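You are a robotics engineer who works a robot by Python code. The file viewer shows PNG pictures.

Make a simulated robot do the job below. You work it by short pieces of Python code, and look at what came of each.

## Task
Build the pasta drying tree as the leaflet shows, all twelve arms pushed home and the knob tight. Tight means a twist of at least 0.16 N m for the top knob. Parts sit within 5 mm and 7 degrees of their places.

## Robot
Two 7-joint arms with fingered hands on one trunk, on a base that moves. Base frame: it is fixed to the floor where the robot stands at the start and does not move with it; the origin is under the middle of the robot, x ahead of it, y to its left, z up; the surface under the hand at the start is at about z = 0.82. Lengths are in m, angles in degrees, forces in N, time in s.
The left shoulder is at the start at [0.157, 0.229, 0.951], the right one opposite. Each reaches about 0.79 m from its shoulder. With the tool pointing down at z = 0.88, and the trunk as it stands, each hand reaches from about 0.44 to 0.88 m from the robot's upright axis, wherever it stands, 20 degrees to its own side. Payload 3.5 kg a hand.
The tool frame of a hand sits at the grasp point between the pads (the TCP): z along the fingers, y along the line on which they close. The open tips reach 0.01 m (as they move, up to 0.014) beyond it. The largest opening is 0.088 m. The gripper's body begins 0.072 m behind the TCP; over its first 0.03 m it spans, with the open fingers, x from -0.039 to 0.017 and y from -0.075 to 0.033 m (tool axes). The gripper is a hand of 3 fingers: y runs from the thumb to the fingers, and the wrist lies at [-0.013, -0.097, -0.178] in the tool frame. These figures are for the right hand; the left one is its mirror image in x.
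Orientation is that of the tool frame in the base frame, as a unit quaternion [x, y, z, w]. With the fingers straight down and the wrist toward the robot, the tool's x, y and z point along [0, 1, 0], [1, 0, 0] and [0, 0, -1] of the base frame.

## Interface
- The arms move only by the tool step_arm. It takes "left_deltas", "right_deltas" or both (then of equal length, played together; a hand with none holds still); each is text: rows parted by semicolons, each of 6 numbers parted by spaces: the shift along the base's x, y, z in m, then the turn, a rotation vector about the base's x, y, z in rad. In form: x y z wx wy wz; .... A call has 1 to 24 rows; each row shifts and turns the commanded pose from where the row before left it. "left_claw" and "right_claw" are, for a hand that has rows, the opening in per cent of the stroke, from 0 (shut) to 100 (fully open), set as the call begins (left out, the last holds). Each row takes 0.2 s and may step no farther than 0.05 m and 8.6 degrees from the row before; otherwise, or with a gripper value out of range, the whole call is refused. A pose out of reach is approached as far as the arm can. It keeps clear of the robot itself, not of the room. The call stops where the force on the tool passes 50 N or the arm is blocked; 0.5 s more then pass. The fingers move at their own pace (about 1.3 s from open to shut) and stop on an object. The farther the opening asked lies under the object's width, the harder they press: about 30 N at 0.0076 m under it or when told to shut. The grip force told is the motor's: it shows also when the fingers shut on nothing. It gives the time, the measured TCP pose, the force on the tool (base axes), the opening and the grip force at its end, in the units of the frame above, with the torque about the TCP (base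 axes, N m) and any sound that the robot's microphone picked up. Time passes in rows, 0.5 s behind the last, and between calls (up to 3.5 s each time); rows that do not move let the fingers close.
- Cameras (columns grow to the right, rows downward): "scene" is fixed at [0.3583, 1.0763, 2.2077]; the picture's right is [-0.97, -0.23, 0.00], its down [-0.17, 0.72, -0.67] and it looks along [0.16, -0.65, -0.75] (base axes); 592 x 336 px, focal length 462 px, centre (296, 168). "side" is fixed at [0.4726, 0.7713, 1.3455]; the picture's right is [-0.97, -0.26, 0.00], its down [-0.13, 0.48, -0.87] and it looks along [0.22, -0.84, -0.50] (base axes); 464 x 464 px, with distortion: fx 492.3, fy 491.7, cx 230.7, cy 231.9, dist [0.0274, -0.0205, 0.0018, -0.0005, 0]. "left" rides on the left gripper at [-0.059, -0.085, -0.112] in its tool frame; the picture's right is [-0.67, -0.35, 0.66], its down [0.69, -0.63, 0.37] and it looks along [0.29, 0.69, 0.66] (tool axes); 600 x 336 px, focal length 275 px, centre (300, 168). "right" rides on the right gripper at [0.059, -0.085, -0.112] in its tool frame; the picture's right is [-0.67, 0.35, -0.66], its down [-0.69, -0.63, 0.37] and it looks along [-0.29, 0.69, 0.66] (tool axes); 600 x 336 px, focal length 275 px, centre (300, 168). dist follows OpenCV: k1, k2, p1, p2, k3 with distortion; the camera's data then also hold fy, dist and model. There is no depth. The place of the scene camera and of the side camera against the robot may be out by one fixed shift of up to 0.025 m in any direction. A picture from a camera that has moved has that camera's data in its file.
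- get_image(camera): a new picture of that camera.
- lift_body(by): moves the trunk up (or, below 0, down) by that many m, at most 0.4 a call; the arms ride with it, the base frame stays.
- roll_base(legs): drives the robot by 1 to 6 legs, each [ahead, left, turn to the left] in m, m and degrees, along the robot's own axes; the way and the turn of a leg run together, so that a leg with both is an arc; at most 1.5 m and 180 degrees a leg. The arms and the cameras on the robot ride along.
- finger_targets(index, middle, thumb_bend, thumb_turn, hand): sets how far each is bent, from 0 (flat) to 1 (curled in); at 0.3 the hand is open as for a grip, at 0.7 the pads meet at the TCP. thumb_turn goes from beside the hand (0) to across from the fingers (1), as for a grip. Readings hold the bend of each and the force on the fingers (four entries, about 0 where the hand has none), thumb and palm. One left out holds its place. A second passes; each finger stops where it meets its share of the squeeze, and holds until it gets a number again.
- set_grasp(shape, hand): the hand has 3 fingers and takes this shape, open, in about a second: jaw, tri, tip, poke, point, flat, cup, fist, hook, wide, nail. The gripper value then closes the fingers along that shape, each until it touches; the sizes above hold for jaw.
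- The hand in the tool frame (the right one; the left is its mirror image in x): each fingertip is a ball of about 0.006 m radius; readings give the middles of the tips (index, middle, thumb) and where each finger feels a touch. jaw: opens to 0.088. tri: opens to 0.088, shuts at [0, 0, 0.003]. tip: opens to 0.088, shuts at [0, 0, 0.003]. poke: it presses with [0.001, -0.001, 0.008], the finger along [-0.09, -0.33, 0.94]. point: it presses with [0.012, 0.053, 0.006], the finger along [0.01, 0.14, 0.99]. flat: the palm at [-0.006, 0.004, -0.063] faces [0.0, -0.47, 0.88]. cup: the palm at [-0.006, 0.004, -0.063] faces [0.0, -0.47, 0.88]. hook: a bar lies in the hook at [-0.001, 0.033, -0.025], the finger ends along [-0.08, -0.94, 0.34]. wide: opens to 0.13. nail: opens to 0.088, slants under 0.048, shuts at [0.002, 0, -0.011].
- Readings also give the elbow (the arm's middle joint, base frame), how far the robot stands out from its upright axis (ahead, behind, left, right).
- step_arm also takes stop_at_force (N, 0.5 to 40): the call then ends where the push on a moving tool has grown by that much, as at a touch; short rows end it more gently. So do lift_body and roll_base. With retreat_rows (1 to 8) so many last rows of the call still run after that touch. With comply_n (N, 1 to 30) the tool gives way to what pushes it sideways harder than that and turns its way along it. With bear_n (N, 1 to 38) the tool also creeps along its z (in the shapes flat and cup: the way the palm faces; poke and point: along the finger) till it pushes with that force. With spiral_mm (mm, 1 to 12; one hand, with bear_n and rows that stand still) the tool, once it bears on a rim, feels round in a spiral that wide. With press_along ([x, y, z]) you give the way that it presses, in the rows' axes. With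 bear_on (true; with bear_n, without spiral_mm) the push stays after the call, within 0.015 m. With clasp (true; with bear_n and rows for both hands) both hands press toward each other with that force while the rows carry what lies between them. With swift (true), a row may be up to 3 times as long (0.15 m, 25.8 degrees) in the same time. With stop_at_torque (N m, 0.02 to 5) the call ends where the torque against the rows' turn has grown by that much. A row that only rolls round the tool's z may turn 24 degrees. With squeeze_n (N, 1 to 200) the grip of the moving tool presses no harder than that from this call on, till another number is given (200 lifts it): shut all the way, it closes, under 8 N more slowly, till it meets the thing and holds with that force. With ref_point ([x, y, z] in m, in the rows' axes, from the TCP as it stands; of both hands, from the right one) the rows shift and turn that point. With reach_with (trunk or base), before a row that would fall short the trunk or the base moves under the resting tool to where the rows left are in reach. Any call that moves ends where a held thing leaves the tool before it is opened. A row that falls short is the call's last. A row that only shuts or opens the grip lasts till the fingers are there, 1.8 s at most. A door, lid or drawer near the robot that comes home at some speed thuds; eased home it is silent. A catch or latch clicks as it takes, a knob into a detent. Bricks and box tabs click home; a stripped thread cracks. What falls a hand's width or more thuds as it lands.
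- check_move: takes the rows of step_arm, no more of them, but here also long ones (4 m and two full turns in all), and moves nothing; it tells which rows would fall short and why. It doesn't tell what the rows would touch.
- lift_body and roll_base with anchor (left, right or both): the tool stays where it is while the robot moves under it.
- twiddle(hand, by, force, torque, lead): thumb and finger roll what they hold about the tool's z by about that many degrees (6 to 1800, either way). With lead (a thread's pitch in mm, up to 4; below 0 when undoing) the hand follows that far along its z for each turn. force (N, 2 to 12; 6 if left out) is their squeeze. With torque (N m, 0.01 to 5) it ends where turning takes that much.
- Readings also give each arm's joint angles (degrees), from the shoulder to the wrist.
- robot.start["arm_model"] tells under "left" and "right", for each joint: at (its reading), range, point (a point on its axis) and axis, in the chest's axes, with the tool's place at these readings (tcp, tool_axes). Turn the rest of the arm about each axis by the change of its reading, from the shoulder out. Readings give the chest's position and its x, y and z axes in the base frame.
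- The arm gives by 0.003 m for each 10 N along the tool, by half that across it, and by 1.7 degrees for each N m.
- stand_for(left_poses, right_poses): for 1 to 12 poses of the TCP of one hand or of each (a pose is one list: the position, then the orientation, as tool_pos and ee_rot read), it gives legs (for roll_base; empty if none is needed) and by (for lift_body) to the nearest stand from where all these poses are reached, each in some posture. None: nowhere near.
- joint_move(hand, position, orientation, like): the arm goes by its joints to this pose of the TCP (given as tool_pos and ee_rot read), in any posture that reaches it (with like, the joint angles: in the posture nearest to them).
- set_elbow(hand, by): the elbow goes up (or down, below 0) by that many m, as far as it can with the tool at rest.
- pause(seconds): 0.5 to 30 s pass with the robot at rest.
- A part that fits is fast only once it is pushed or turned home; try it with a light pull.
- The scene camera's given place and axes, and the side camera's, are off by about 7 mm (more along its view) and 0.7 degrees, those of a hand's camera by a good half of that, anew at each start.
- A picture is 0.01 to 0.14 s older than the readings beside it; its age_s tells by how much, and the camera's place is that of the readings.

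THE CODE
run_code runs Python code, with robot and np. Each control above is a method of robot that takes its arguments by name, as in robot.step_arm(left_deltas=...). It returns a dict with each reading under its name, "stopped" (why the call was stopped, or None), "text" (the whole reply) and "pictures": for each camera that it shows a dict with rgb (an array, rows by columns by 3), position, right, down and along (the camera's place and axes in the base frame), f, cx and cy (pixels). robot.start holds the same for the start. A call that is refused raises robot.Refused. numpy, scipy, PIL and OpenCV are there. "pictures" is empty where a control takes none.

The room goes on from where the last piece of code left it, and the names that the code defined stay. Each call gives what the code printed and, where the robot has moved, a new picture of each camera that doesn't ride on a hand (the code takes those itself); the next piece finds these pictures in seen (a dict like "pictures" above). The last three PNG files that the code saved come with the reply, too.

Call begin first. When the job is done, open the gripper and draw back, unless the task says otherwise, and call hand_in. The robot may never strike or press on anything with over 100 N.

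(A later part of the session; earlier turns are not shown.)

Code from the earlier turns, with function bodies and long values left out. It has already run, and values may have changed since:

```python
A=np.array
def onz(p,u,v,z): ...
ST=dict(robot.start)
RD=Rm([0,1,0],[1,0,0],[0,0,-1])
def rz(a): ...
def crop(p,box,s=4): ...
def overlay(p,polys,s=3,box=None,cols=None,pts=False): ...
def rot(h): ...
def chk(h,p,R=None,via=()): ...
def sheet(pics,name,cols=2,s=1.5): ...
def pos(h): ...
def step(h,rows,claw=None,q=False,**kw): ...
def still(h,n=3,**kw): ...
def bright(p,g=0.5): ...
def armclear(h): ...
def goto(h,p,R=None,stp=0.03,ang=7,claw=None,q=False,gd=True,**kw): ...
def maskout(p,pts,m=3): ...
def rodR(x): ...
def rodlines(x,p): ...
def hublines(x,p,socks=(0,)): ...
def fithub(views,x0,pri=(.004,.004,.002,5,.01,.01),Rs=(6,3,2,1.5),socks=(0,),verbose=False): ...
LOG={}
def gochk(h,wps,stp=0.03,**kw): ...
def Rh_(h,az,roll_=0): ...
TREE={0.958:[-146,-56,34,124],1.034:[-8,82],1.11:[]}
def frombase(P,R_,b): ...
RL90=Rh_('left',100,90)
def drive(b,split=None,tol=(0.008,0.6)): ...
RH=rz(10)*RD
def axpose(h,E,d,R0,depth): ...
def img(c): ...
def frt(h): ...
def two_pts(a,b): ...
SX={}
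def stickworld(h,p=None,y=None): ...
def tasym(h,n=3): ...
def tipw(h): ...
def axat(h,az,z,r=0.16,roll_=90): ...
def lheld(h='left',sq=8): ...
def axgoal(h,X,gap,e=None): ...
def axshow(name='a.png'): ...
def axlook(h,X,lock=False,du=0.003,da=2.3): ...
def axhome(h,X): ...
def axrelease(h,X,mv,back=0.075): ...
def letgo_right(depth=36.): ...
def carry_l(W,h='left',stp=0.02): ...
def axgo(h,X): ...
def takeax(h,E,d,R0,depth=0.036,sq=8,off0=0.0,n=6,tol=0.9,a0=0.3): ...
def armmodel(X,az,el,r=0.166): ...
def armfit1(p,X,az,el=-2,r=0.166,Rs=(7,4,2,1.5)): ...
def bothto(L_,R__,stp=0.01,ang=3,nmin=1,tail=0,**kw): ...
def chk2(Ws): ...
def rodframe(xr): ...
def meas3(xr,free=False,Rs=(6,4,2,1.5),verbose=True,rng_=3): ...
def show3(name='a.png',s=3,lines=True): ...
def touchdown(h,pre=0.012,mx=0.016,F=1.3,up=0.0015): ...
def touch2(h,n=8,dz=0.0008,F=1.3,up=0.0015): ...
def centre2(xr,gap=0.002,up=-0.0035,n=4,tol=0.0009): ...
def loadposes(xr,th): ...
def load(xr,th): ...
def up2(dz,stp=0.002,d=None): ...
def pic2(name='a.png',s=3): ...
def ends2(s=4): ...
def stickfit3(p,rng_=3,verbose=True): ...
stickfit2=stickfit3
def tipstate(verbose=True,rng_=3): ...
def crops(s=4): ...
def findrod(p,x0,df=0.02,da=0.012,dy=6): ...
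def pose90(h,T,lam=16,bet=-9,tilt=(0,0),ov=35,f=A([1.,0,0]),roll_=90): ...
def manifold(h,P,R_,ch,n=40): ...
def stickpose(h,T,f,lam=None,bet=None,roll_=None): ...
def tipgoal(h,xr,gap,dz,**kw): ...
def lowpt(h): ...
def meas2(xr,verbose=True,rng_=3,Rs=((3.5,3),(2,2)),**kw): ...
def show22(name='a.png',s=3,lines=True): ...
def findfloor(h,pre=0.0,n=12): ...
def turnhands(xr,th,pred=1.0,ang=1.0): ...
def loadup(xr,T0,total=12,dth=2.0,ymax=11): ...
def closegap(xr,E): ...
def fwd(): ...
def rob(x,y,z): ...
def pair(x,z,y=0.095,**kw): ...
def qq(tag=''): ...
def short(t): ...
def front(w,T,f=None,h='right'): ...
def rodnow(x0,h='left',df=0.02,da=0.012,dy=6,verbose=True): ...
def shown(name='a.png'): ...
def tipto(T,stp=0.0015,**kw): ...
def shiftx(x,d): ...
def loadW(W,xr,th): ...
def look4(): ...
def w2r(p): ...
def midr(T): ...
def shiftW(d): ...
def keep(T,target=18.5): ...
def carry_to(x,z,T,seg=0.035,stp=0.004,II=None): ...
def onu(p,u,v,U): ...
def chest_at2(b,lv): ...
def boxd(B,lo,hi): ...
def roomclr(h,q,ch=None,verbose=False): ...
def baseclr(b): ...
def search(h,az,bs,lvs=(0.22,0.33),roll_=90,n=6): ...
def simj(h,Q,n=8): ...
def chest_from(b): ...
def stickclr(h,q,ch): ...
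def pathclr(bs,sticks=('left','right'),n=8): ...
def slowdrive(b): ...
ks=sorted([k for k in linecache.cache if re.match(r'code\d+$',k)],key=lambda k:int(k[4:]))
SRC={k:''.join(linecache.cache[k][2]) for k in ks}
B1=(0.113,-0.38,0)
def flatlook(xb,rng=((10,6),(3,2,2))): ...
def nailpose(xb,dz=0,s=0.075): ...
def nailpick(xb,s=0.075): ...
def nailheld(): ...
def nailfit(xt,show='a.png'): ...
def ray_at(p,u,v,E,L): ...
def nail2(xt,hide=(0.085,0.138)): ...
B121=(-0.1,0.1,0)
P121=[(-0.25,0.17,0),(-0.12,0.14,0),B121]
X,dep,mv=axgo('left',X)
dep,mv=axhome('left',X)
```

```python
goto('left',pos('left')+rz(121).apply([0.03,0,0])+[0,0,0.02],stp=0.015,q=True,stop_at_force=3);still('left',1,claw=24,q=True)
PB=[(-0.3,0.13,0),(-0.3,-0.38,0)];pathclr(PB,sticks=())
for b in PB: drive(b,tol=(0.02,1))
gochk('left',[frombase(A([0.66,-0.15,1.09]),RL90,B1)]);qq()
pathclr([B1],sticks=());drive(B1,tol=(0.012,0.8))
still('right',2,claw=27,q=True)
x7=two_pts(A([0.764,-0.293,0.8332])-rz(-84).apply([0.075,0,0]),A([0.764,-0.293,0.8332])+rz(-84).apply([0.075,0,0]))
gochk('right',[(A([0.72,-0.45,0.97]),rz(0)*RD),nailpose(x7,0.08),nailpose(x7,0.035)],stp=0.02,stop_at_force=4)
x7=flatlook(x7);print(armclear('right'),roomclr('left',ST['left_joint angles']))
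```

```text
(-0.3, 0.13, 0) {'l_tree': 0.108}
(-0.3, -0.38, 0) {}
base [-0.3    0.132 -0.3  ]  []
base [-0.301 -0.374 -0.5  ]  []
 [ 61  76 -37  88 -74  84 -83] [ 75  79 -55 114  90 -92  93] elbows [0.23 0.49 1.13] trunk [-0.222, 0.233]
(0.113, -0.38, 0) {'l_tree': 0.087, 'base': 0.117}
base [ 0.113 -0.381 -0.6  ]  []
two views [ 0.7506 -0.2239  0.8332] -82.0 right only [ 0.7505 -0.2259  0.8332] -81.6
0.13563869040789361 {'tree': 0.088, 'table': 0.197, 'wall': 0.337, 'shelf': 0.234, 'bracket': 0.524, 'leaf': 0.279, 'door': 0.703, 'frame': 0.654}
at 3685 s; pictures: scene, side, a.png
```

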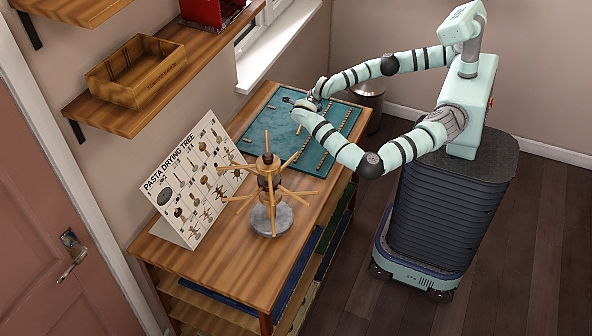

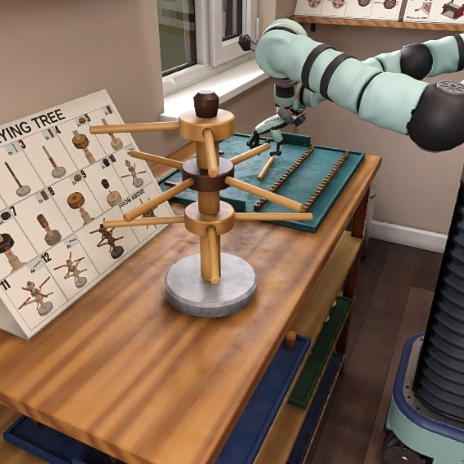

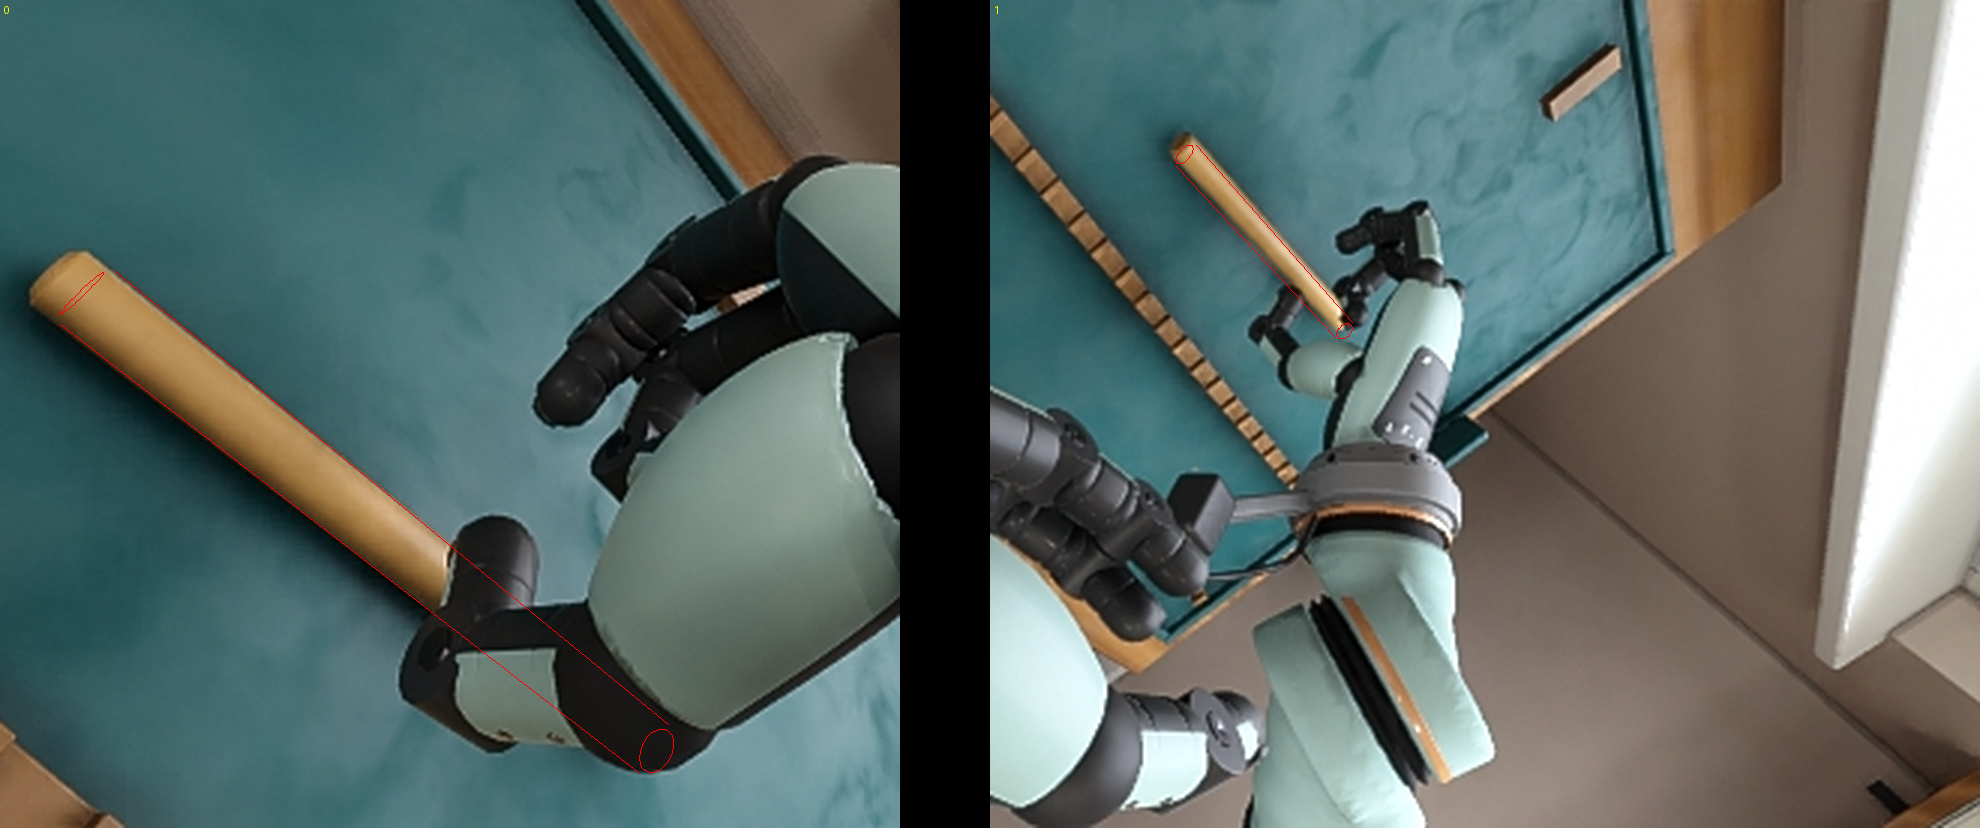

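```python
pr=img('right');E0=onz(pr,139.5,151.5,0.8332);print(E0)
x7=flatlook(np.r_[E0,x7[3],0],rng=((4,3),(2,2)))
```

```text
[ 0.75   -0.2194  0.8332]
two views [ 0.7496 -0.2183  0.8332] -81.6 right only [ 0.7495 -0.2184  0.8332] -81.6
at 3685 s; pictures: a.png
```

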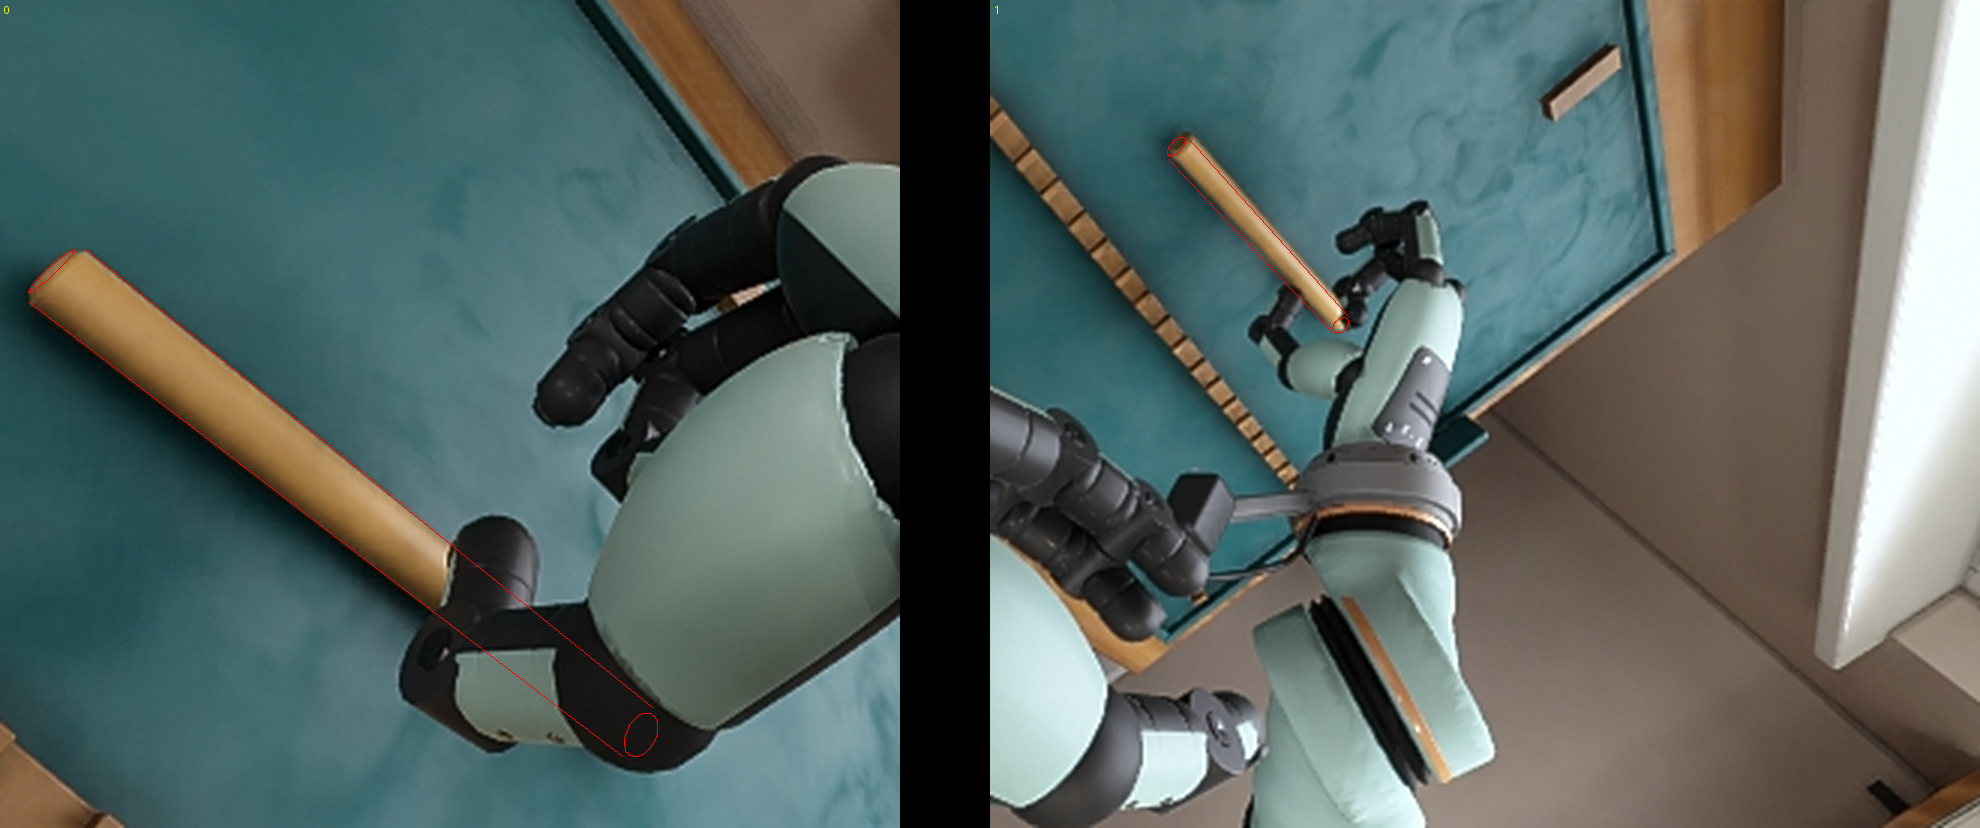

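```python
print(short(chk('right',*nailpose(x7,-0.006),via=[nailpose(x7,0.02)])))
gochk('right',[nailpose(x7,0.02)],stp=0.008,stop_at_force=4)
nailpick(x7)
if nailheld():
    gochk('right',[(pos('right')+[0,0,0.03],rot('right')),(A([0.68,-0.39,0.912]),RH)],stp=0.015);frt('right')
    xt,xw=nail2(A([0.078,-0.001,-0.0099,np.pi,0]));xt,xw=nail2(xt)
```

```text
ok
None [ 0.7611 -0.294   0.8264]
  right tips [[1.8, 17.9, -11.1], [-7.4, -3.5, -39.4], [0.9, -17.6, -12.3]] F [3.3, 0.1, 0.3] touch [[4.7, 15.2, -5.2], None, None] open 0.0246 grip 0.0 Fw [1.5 0.2 2.9]
[ 0.7619 -0.2938  0.8217]
  right tips [[2.5, 8.1, -10.8], [-7.4, -3.0, -45.4], [1.8, -11.8, -11.6]] F [6.0, 0.0, 4.1] touch [[3.7, 5.5, -8.5], None, [2.0, -7.3, -11.2]] open 0.0082 grip 5.3 Fw [ 0.4 -1.6  3.3]
  right tips [[3.3, 7.6, -10.2], [-7.4, -2.1, -46.8], [1.8, -11.8, -11.6]] F [3.5, 0.0, 3.6] touch [[3.0, 3.7, -9.9], None, [2.1, -7.0, -11.4]] open 0.0072 grip 5.8 Fw [-0.3  0.3  0.2]
  right tips [[2.8, 7.8, -11.2], [-7.4, -2.1, -46.8], [2.0, -11.5, -11.0]] F [4.2, 0.0, 4.2] touch [[3.4, 4.6, -10.2], None, [2.4, -6.0, -10.9]] open 0.0073 grip 5.4 Fw [-0.  -0.3  0.1]
  rod [ 0.6688 -0.313   0.92  ] [-81.3   1.3] in tool [78.   1.7 -7.7] [181.4  -1.1]
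  rod [ 0.6688 -0.313   0.92  ] [-81.3   1.3] in tool [78.1  1.7 -7.7] [181.4  -1.1]
at 3696 s; pictures: scene, side, a.png
```

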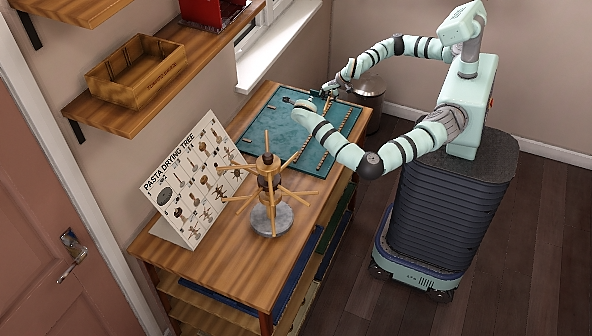

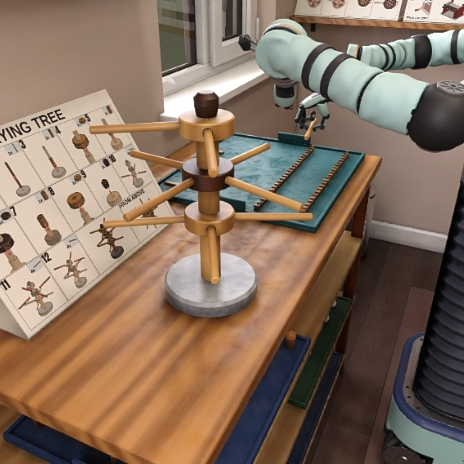

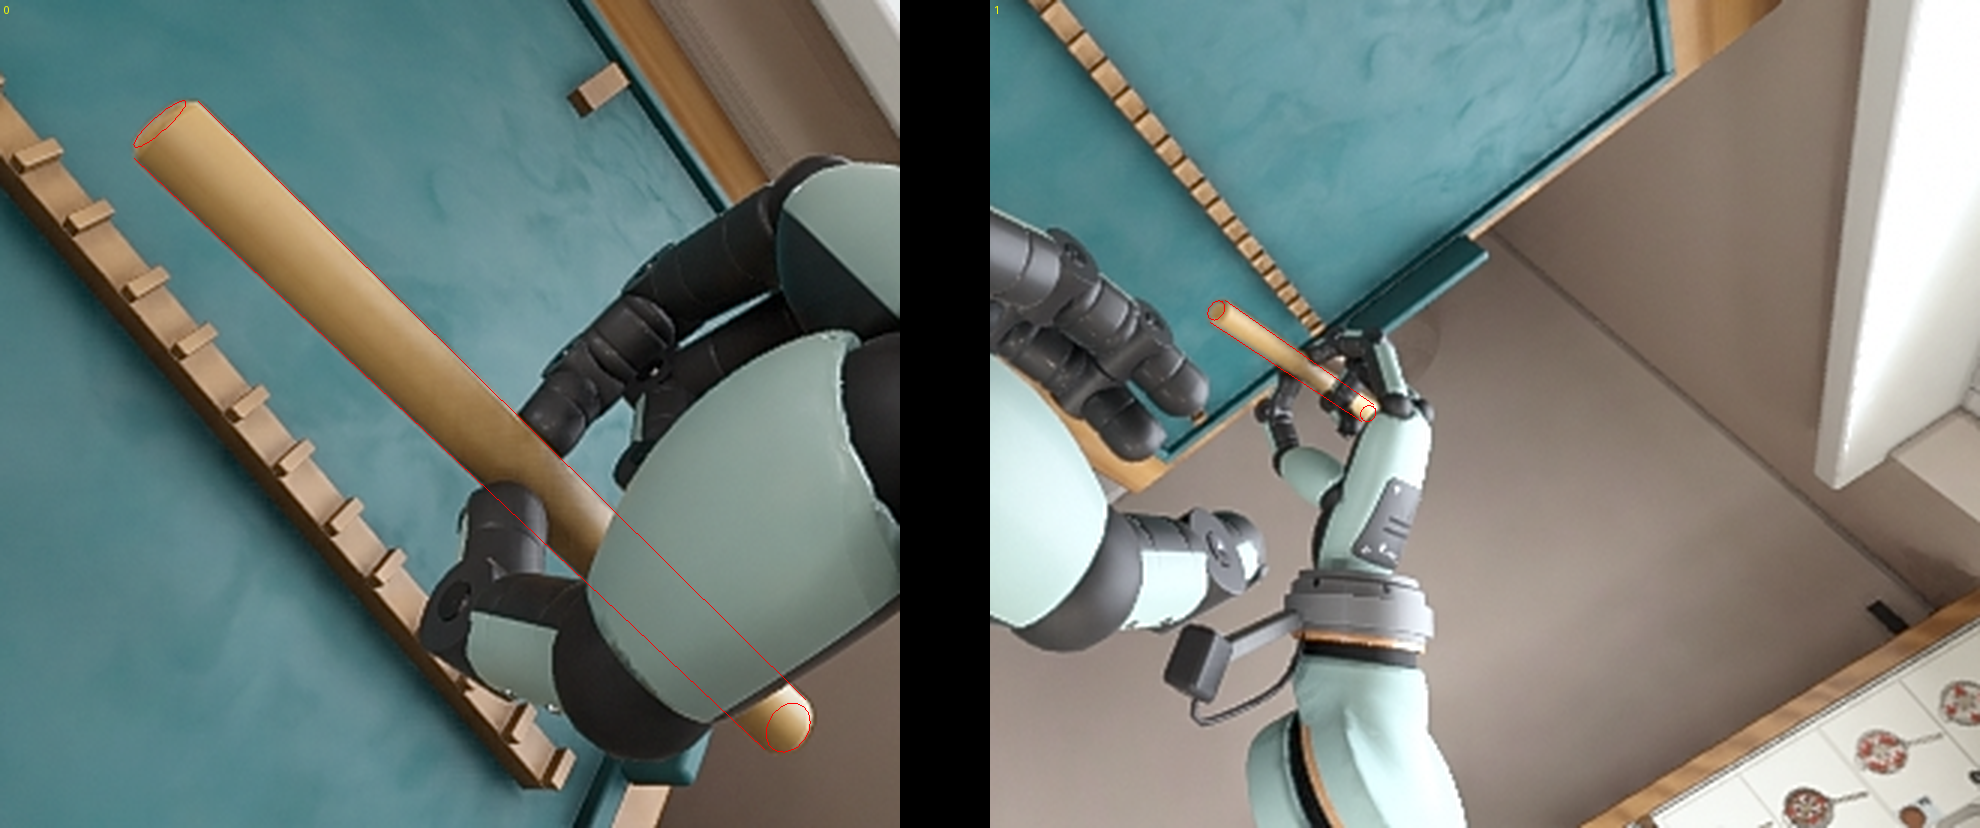

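```python
d=rodR(xw).apply([1,0,0])
gochk('left',[(pos('left')+[0.0,-0.07,-0.03],RL90),axpose('left',xw[:3],d,RL90,-0.025)],stp=0.02);print(roomclr('left',ST['left_joint angles']),ST['left_opening'])
xt,xw=nail2(xt);d=rodR(xw).apply([1,0,0])
offL=takeax('left',xw[:3],d,RL90,0.036,off0=0.003,n=5);frt('right')
pr=img('right');pl=img('left');sheet([crop(bright(pr,0.8),(120,60,420,336),3),crop(bright(pl,0.8),(250,60,580,336),3)],'a.png',s=1)
```

```text
{'tree': 0.08, 'table': 0.025, 'wall': 0.332, 'shelf': 0.386, 'bracket': 0.667, 'leaf': 0.247, 'door': 0.795, 'frame': 0.756} 0.0215
  rod [ 0.6678 -0.3136  0.9202] [-80.4   1.3] in tool [77.8  0.4 -7.9] [180.5  -1.2]
  left asym 2.8 [[-5.3, 5.5, 2.8], [3.1, 2.7, 4.0], [-0.9, -5.0, 2.1]] F [1.8 1.7 2.7] off 3.0
  left asym -2.3 [[-3.0, 1.9, 4.0], [4.5, 4.2, 4.2], [0.9, -6.8, 3.3]] F [1.  3.5 3.8] off 2.0
  left asym -1.7 [[-4.0, 2.4, 3.9], [5.0, 4.1, 4.0], [1.0, -7.1, 2.8]] F [2.2 2.7 4.1] off 3.0
  left asym 0.8 [[-5.1, 4.9, 4.1], [3.9, 4.1, 2.9], [-0.3, -5.0, 3.1]] F [3.  1.9 4.1] off 3.8
  left tips [[-7.8, 7.6, 4.4], [7.9, 5.9, 3.9], [-0.3, -8.6, 2.2]] F [5.5, 3.8, 7.8] touch [[-5.1, 5.4, 4.4], [3.5, 4.0, 3.4], [-0.1, -4.1, 2.0]] open 0.0022 grip 7.9 Fw [-0.3 -0.2 -0.1]
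  right tips [[2.7, 8.5, -9.8], [-7.4, -2.1, -46.8], [1.7, -12.3, -10.9]] F [4.4, 0.1, 4.3] touch [[2.1, 4.3, -9.9], None, [2.2, -6.5, -9.4]] open 0.0067 grip 4.8 Fw [0.8 0.4 0.3]
at 3726 s; pictures: scene, side, a.png
```

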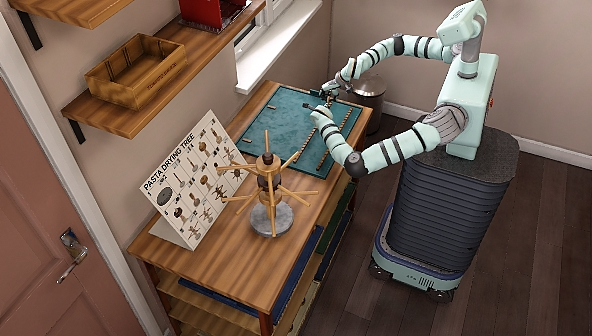

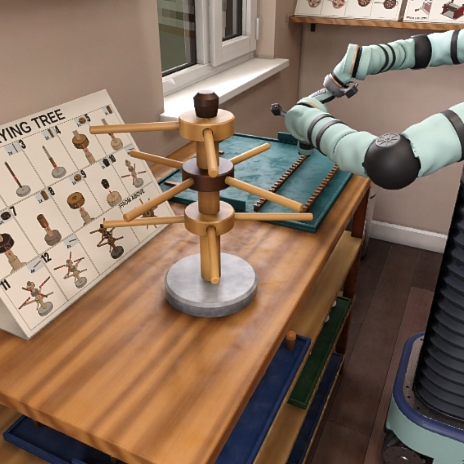

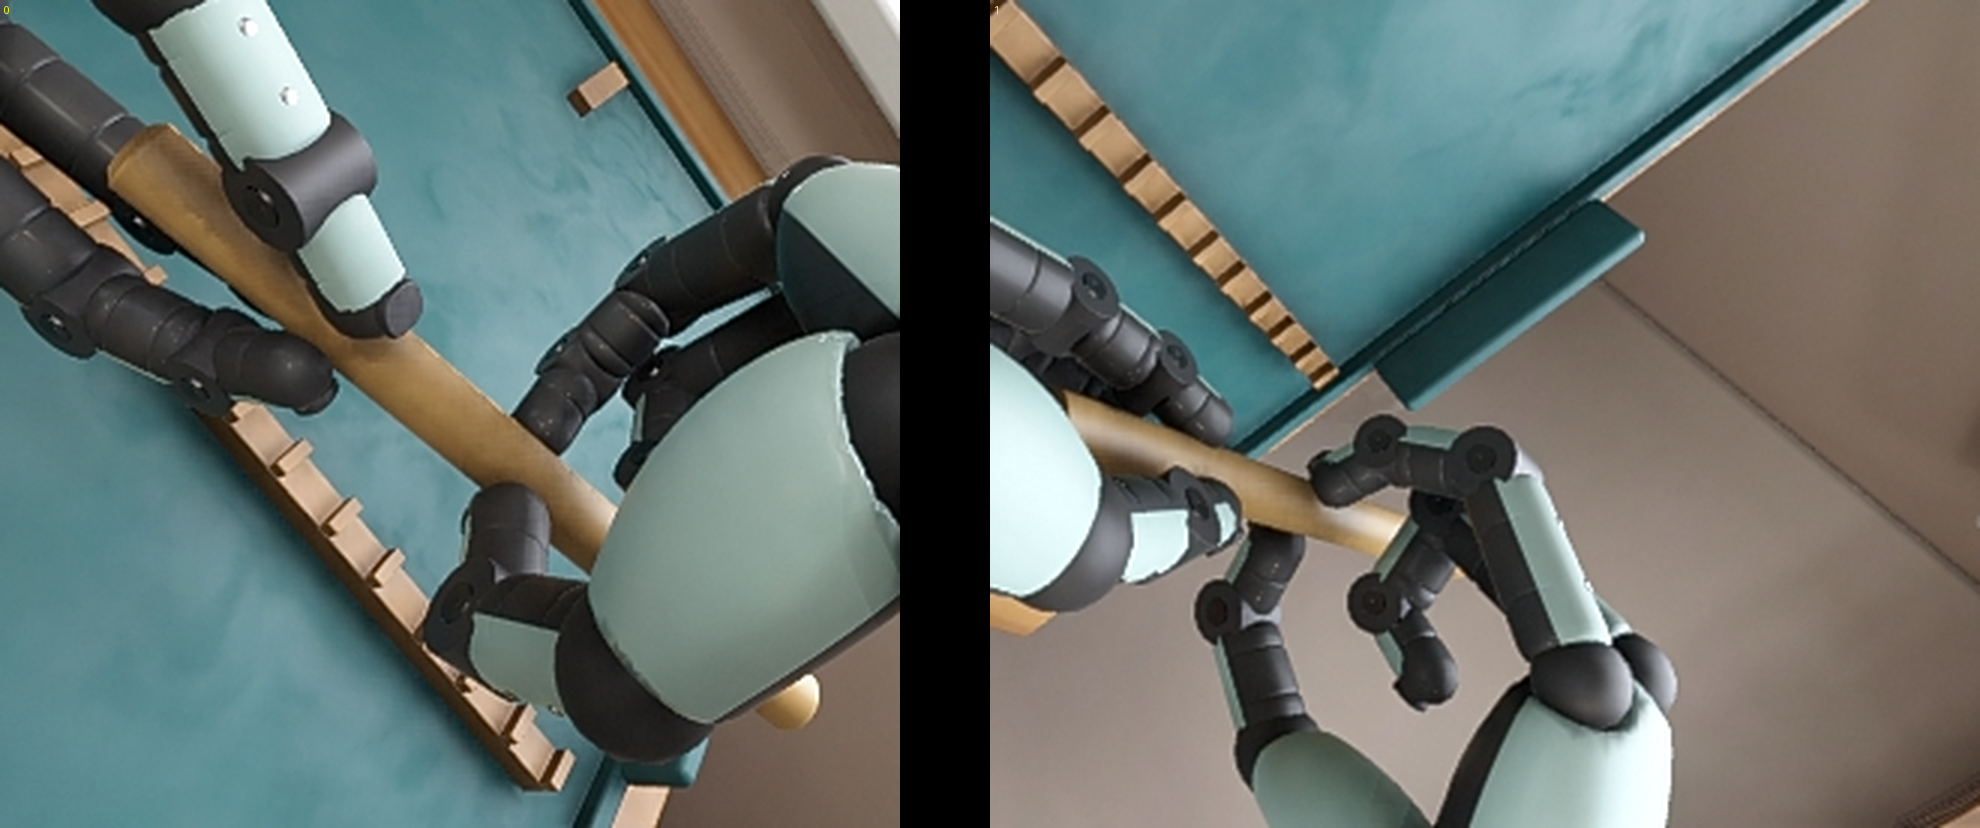

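```python
a,t=tasym('left',4);print(a,t.round(1).tolist())
if lheld() and abs(a)<1.8:
    letgo_right();frt('left');stickfit2(img('left'))
for k in ks:
    if '212' in SRC[k] and 300<int(k[4:])<327: print('####',k);print(SRC[k][-900:])
```

```text
1.0 [[-5.0, 5.1, 4.0], [4.0, 4.1, 2.8], [-0.0, -4.5, 2.0]]
  left tips [[-7.5, 6.8, 3.8], [7.9, 5.9, 3.9], [-0.3, -8.6, 2.2]] F [7.6, 5.5, 8.1] touch [[-3.8, 4.2, 3.8], [3.8, 4.5, 3.6], [0.9, -5.3, 3.3]] open 0.0018 grip 8.0 Fw [-0.1  0.2 -0.2]
  stick left grip [-1.5  0.1  3. ] tilt,overlap [-1.7 -1.8 39.5] tip [ -4.7  -3.2 113.4] wrist->tip 0.3066
  left tips [[-7.5, 6.8, 3.8], [7.0, 7.0, 5.2], [1.0, -9.2, 1.6]] F [8.4, 6.5, 7.8] touch [[-3.8, 5.1, 3.5], [3.8, 4.3, 3.8], [-0.2, -5.0, 3.3]] open 0.0022 grip 8.0 Fw [-1.2 -0.8 -0.4]
  stick left tilt -2.2 -2.9 grip [-0.5  1.9] tip [ -4.8  -3.9 116.8]
#### code322
GC['left']=A([-0.001,0.003,0.003]);SX['left']=A([0,-4.5,37.])
gochk('right',[(A([0.68,-0.58,1.0]),Rh_('right',-110,90)),(A([0.66,-0.66,1.02]),rz(-10)*RD)])
carry_l([(pos('left')+[0.02,0.0,0.07],Rh_('left',100,90))])
drive((0,-0.45,0),tol=(0.015,1))
carry_l([(A([0.66,-0.37,1.03]),Rh_('left',135,90)),(A([0.70,-0.27,1.08]),Rh_('left',180,90)),(A([0.65,-0.2,1.125]),Rh_('left',212,90))])

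#### code323
drive((-0.21,-0.18,0),tol=(0.015,1));stickfit(img('left'),rng_=4);frt('left')
carry_l([axat('left',212,1.1115,0.215)])
X=A([0.656,0.222,1.1105,212,0,0]);X,e,dd,p=axlook('left',X,du=0.006,da=6);axshow()
print(chk('left',*axgoal('left',X,-0.035),via=[axgoal('left',X,0.03)]))

#### code325
X,dep,mv=axenter('left',X)
if dep>0.006 and mv<0.002:
    dep,mv=axhome('left',X)
axshow()
LOG['home212']=(pos('left').copy(),rot('left'),mv,X.copy(),base())

#### code326
dep,mv=axhome('left',X);axshow()
LOG['home212']=(pos('left').copy(),rot('left'),mv,X.copy(),base())
at 3735 s; pictures: scene, side, a.png
```

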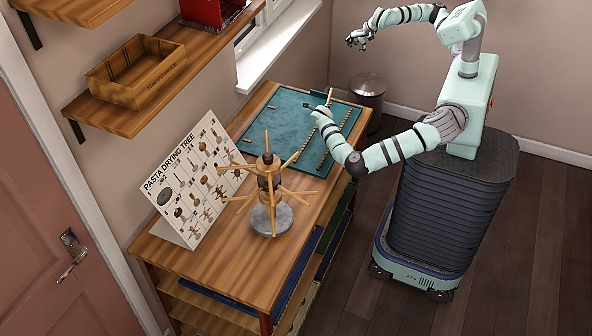

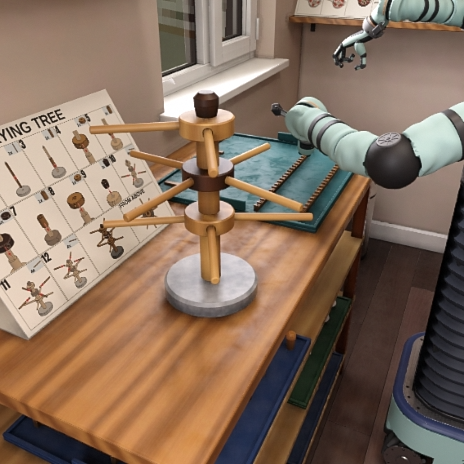

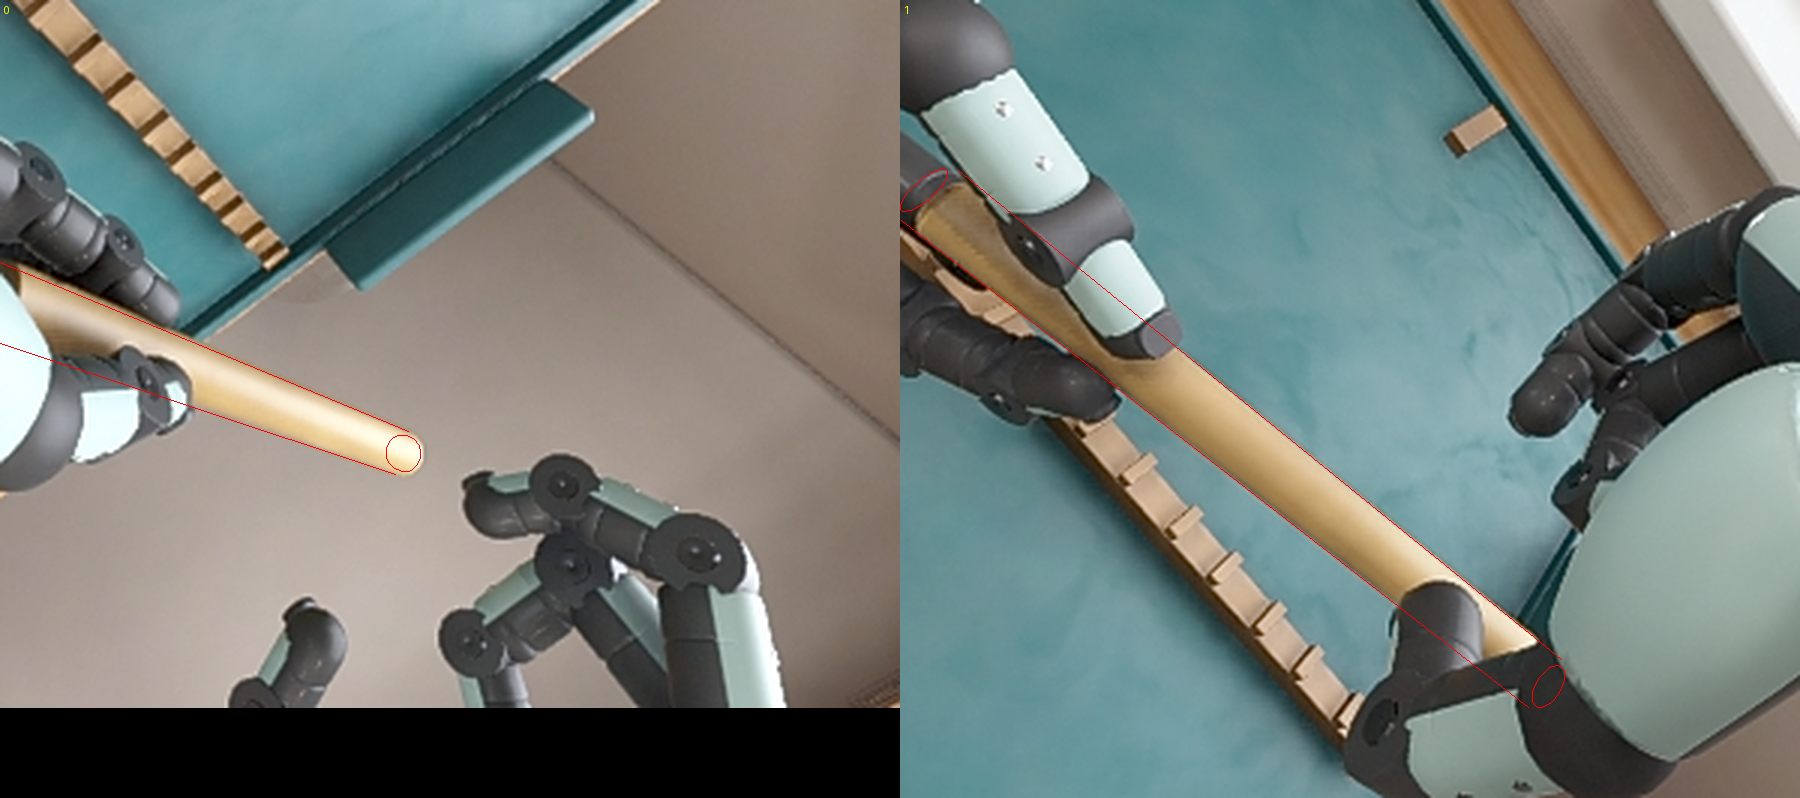

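```python
SX['left'][2]=36.8
carry_l([(pos('left')+[0.02,0.0,0.07],Rh_('left',100,90))])
pathclr([(0,-0.45,0)],sticks=('left',));drive((0,-0.45,0),tol=(0.015,1))
carry_l([(A([0.66,-0.37,1.03]),Rh_('left',135,90)),(A([0.70,-0.27,1.08]),Rh_('left',180,90)),(A([0.65,-0.2,1.125]),Rh_('left',211,90))])
P211=[(-0.23,-0.45,0),(-0.21,-0.18,0)];pathclr(P211,sticks=('left',))
```

```text
at [ 0.689 -0.348  0.992] tilt [-0.4 -3.9] q [ 66.  50. -50.  90. -91.  61. -58.] clr (np.float64(0.101), np.float64(0.099))
(0, -0.45, 0) {'l_tree': 0.101, 'l_table': 0.099, 'base': 0.117}
base [-0.003 -0.448  0.5  ]  []
  at [ 0.661 -0.369  1.032] tilt [ 0.5 -3.9] q [  73.   51.  -53.   91. -122.   53.   -5.] clr (np.float64(0.233), np.float64(0.14))
  at [ 0.7   -0.271  1.079] tilt [ 0.8 -3.2] q [  84.   52.  -61.   92. -160.   80.   40.] clr (np.float64(0.255), np.float64(0.186))
  at [ 0.65  -0.2    1.125] tilt [ 0.8 -3.2] q [ 110.   57.  -91.   95. -156.  101.   65.] clr (np.float64(0.273), np.float64(0.233))
(-0.23, -0.45, 0) {}
(-0.21, -0.18, 0) {'l_stick': 0.103}
at 3746 s; pictures: scene, side
```

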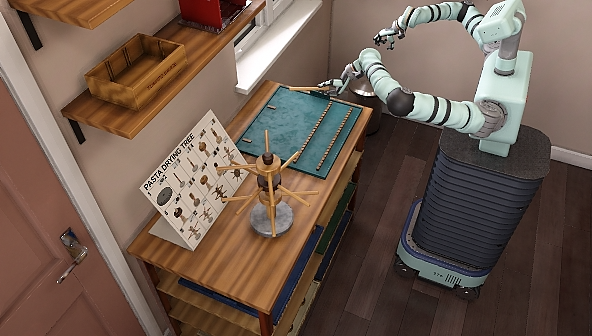

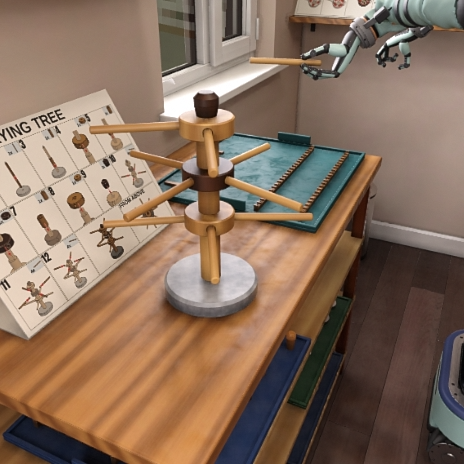

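```python
drive(P211[0],tol=(0.02,1));drive(P211[1],tol=(0.012,0.8));frt('left')
carry_l([axat('left',211,1.113,0.215)])
X=A([0.6555,0.2205,1.111,211,0,0]);X,e,dd,p=axlook('left',X,du=0.006,da=4)
goto('left',*axgoal('left',X,0.045),stp=0.008,ang=3,stop_at_force=3,q=True)
X,e,dd,p=axlook('left',X,du=0.004,da=3);axshow();print(X,roomclr('left',ST['left_joint angles']))
print(chk('left',*axgoal('left',X,-0.035),via=[axgoal('left',X,0.03)]));qq()
```

```text
base [-0.228 -0.453  0.1  ]  []
base [-0.207 -0.18   0.4  ]  []
  left tips [[-7.9, 5.9, 3.5], [8.6, 7.3, 4.7], [-0.7, -9.3, 2.1]] F [5.5, 3.2, 6.6] touch [[-4.6, 3.2, 3.9], [3.6, 5.4, 2.5], [0.1, -4.8, 2.7]] open 0.0028 grip 8.4 Fw [-0.4  0.2  0.8]
  at [0.47  0.113 1.113] tilt [ 0.1 -2.9] q [ 108.   60.  -93.   90. -153.   91.   65.] clr (np.float64(0.149), np.float64(0.233))
  hub [  0.6546   0.2188   1.1121 209.3889] tip (gap,side,up) [56.5 -0.5  4. ] angles [ 0.8 -3.4] tilt [ 0.4 -3.1] gy 2.1
  hub [  0.6555   0.22     1.1112 209.3405] tip (gap,side,up) [46.  -1.2  1. ] angles [0.5 0. ] tilt [ 0.5 -3.1] gy 2.2
[  0.6555   0.22     1.1112 209.3405  -0.0057   0.0004] {'tree': 0.148, 'table': 0.24, 'wall': 0.626, 'shelf': 0.48, 'bracket': 0.634, 'leaf': 0.488, 'door': 0.79, 'frame': 0.767}
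every row is in reach
 [ 108   60  -91   86 -148   89   60] [ 73  76 -52 112  90 -95  92] elbows [0.32 0.39 1.25] trunk [-0.222, 0.233]
at 3752 s; pictures: scene, side, a.png
```

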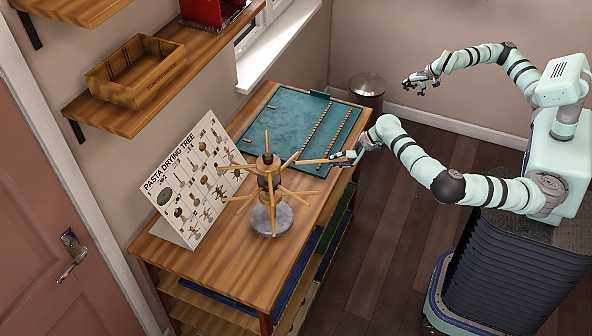

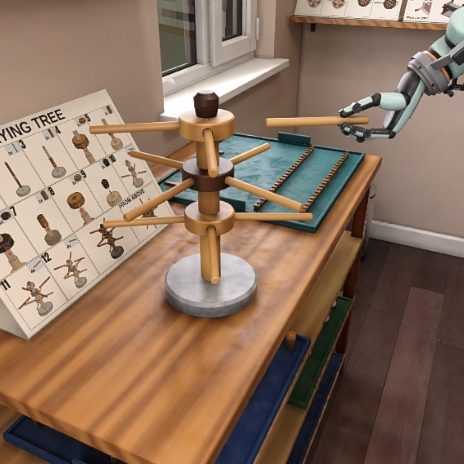

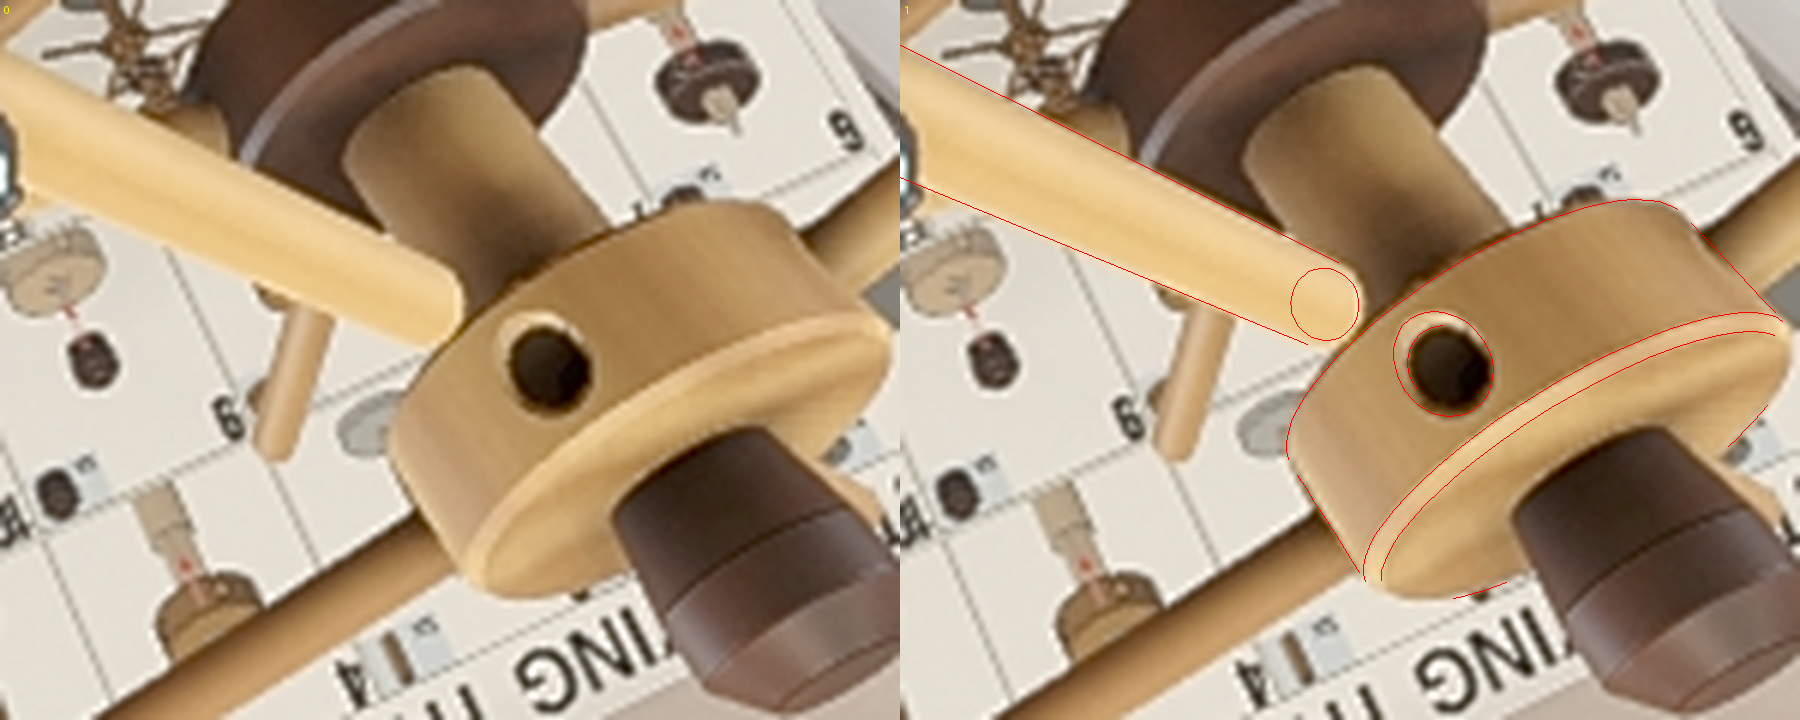

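```python
X,dep,mv=axgo('left',X)
if dep>0.006 and mv<0.002:
    dep,mv=axhome('left',X)
axshow()
```

```text
hub [  0.6541   0.2209   1.1111 209.9788] tip (gap,side,up) [29.   0.2 -0.8] angles [-0.6  0.2] tilt [ 0.6 -3. ] gy 2.2
  hub [  0.6538   0.2199   1.1107 209.9788] tip (gap,side,up) [9.8 0.2 0.2] angles [-0.4 -0.2] tilt [ 0.6 -3.1] gy 2.2
  entered: hand depth 8.6 hub gave 1.7 F [0.2 0.1 0.6]
  hand 15.8 hub gave 2.3 net 13.5 Fax 0.6 []
  hand 22.7 hub gave 1.8 net 20.9 Fax 0.5 []
  hand 24.8 hub gave 1.7 net 23.2 Fax -0.4 []
  hand 27.3 hub gave 3.5 net 23.7 Fax 0.9 []
at 3764 s; pictures: scene, side, a.png
```

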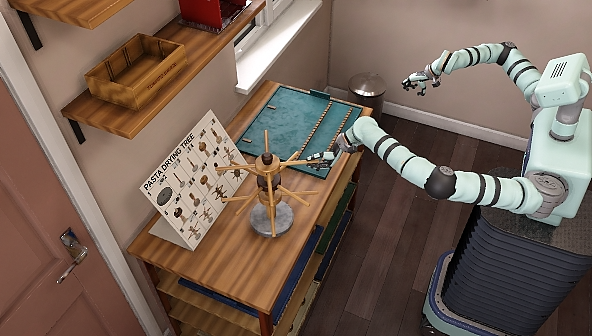

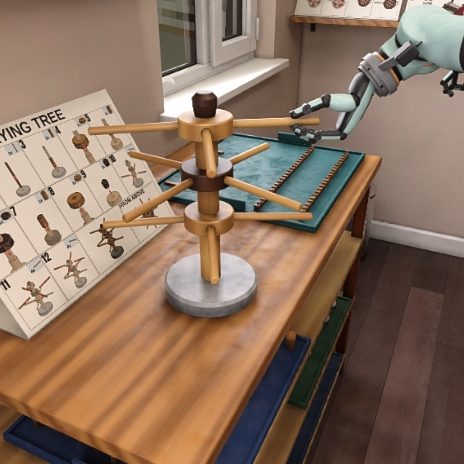

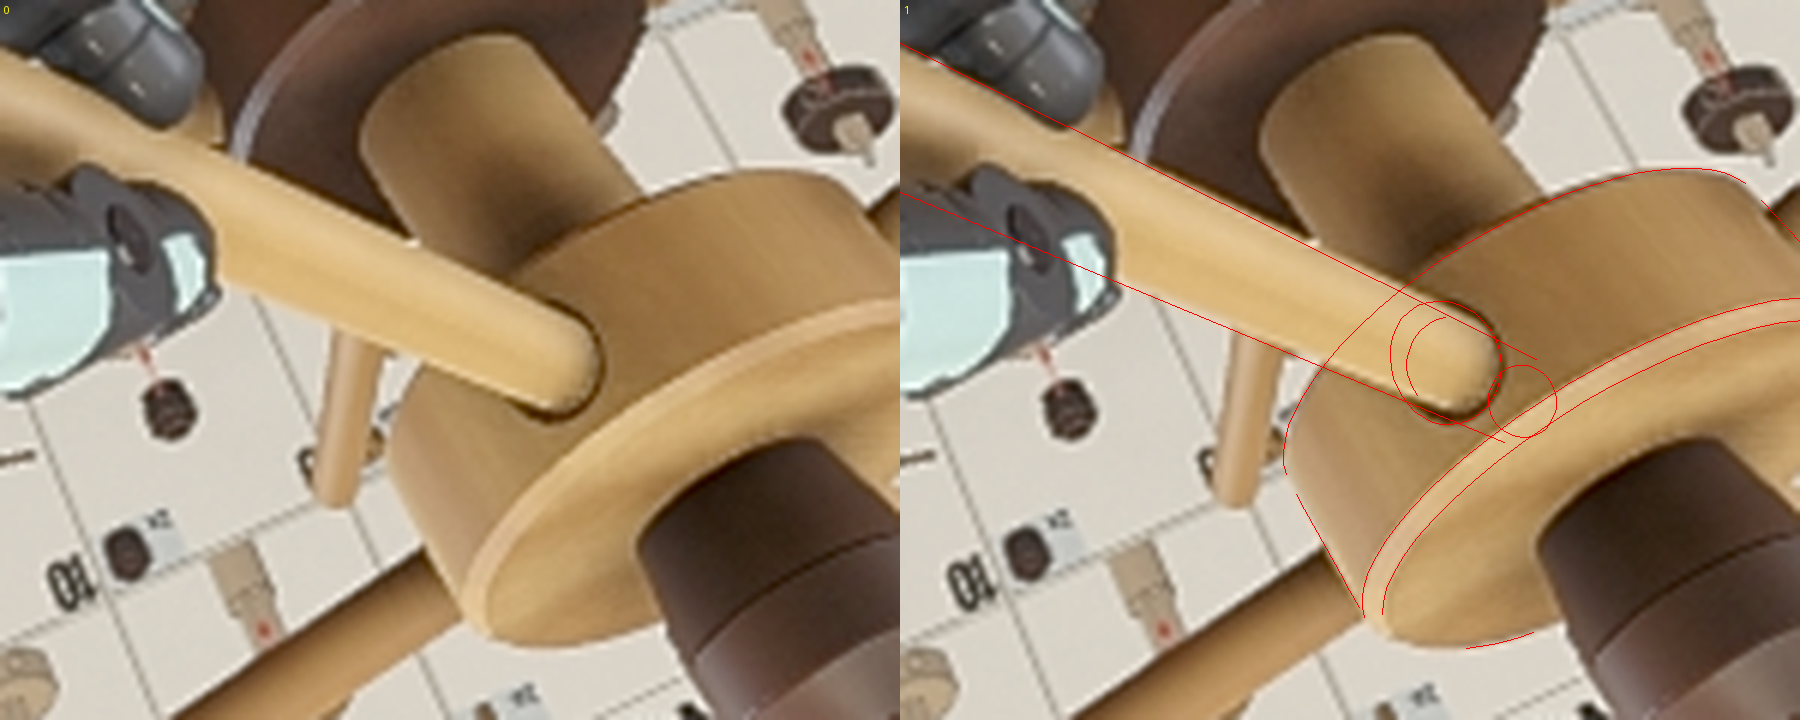

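```python
P00,g0,dI=LOG['ins'];h='left'
r=step(h,[np.r_[dI*0.00125,0,0,0]]*2+[np.zeros(6)]*4,stop_at_force=2.8,q=True)
p=img(h);p2=maskout(p,np.concatenate(rodlines(stickworld(h,p),p)),4)
X2=fithub([p2],LOG['ax'][1],pri=(.004,.004,.0006,1e-3,.003,.003),Rs=(4,3,2,1.5),socks=());mv=(X2-X)[:3]@dI;dep=(pos(h)-P00)@dI-g0;print(dep,mv,dep-mv)
p,X2,x0=axrelease('left',X,mv-0.0015);TREE[1.11].append(210)
y,xa=armfit1(p,X2,X[3]);print(y)
overlay(bright(p,0.7),hublines(X2,p)+rodlines(xa,p),3,cols=['red']).save('b.png');print(X2);LOG['v211']=p
crop(img('side'),(60,70,360,340),5).save('a.png')
```

```text
0.02971402427622384 0.006494903103415052 0.02321912117280879
[209.0154  -1.9428]
[  0.6538   0.2213   1.1113 209.9788  -0.0044  -0.0046]
at 3772 s; pictures: scene, side, b.png, a.png
```

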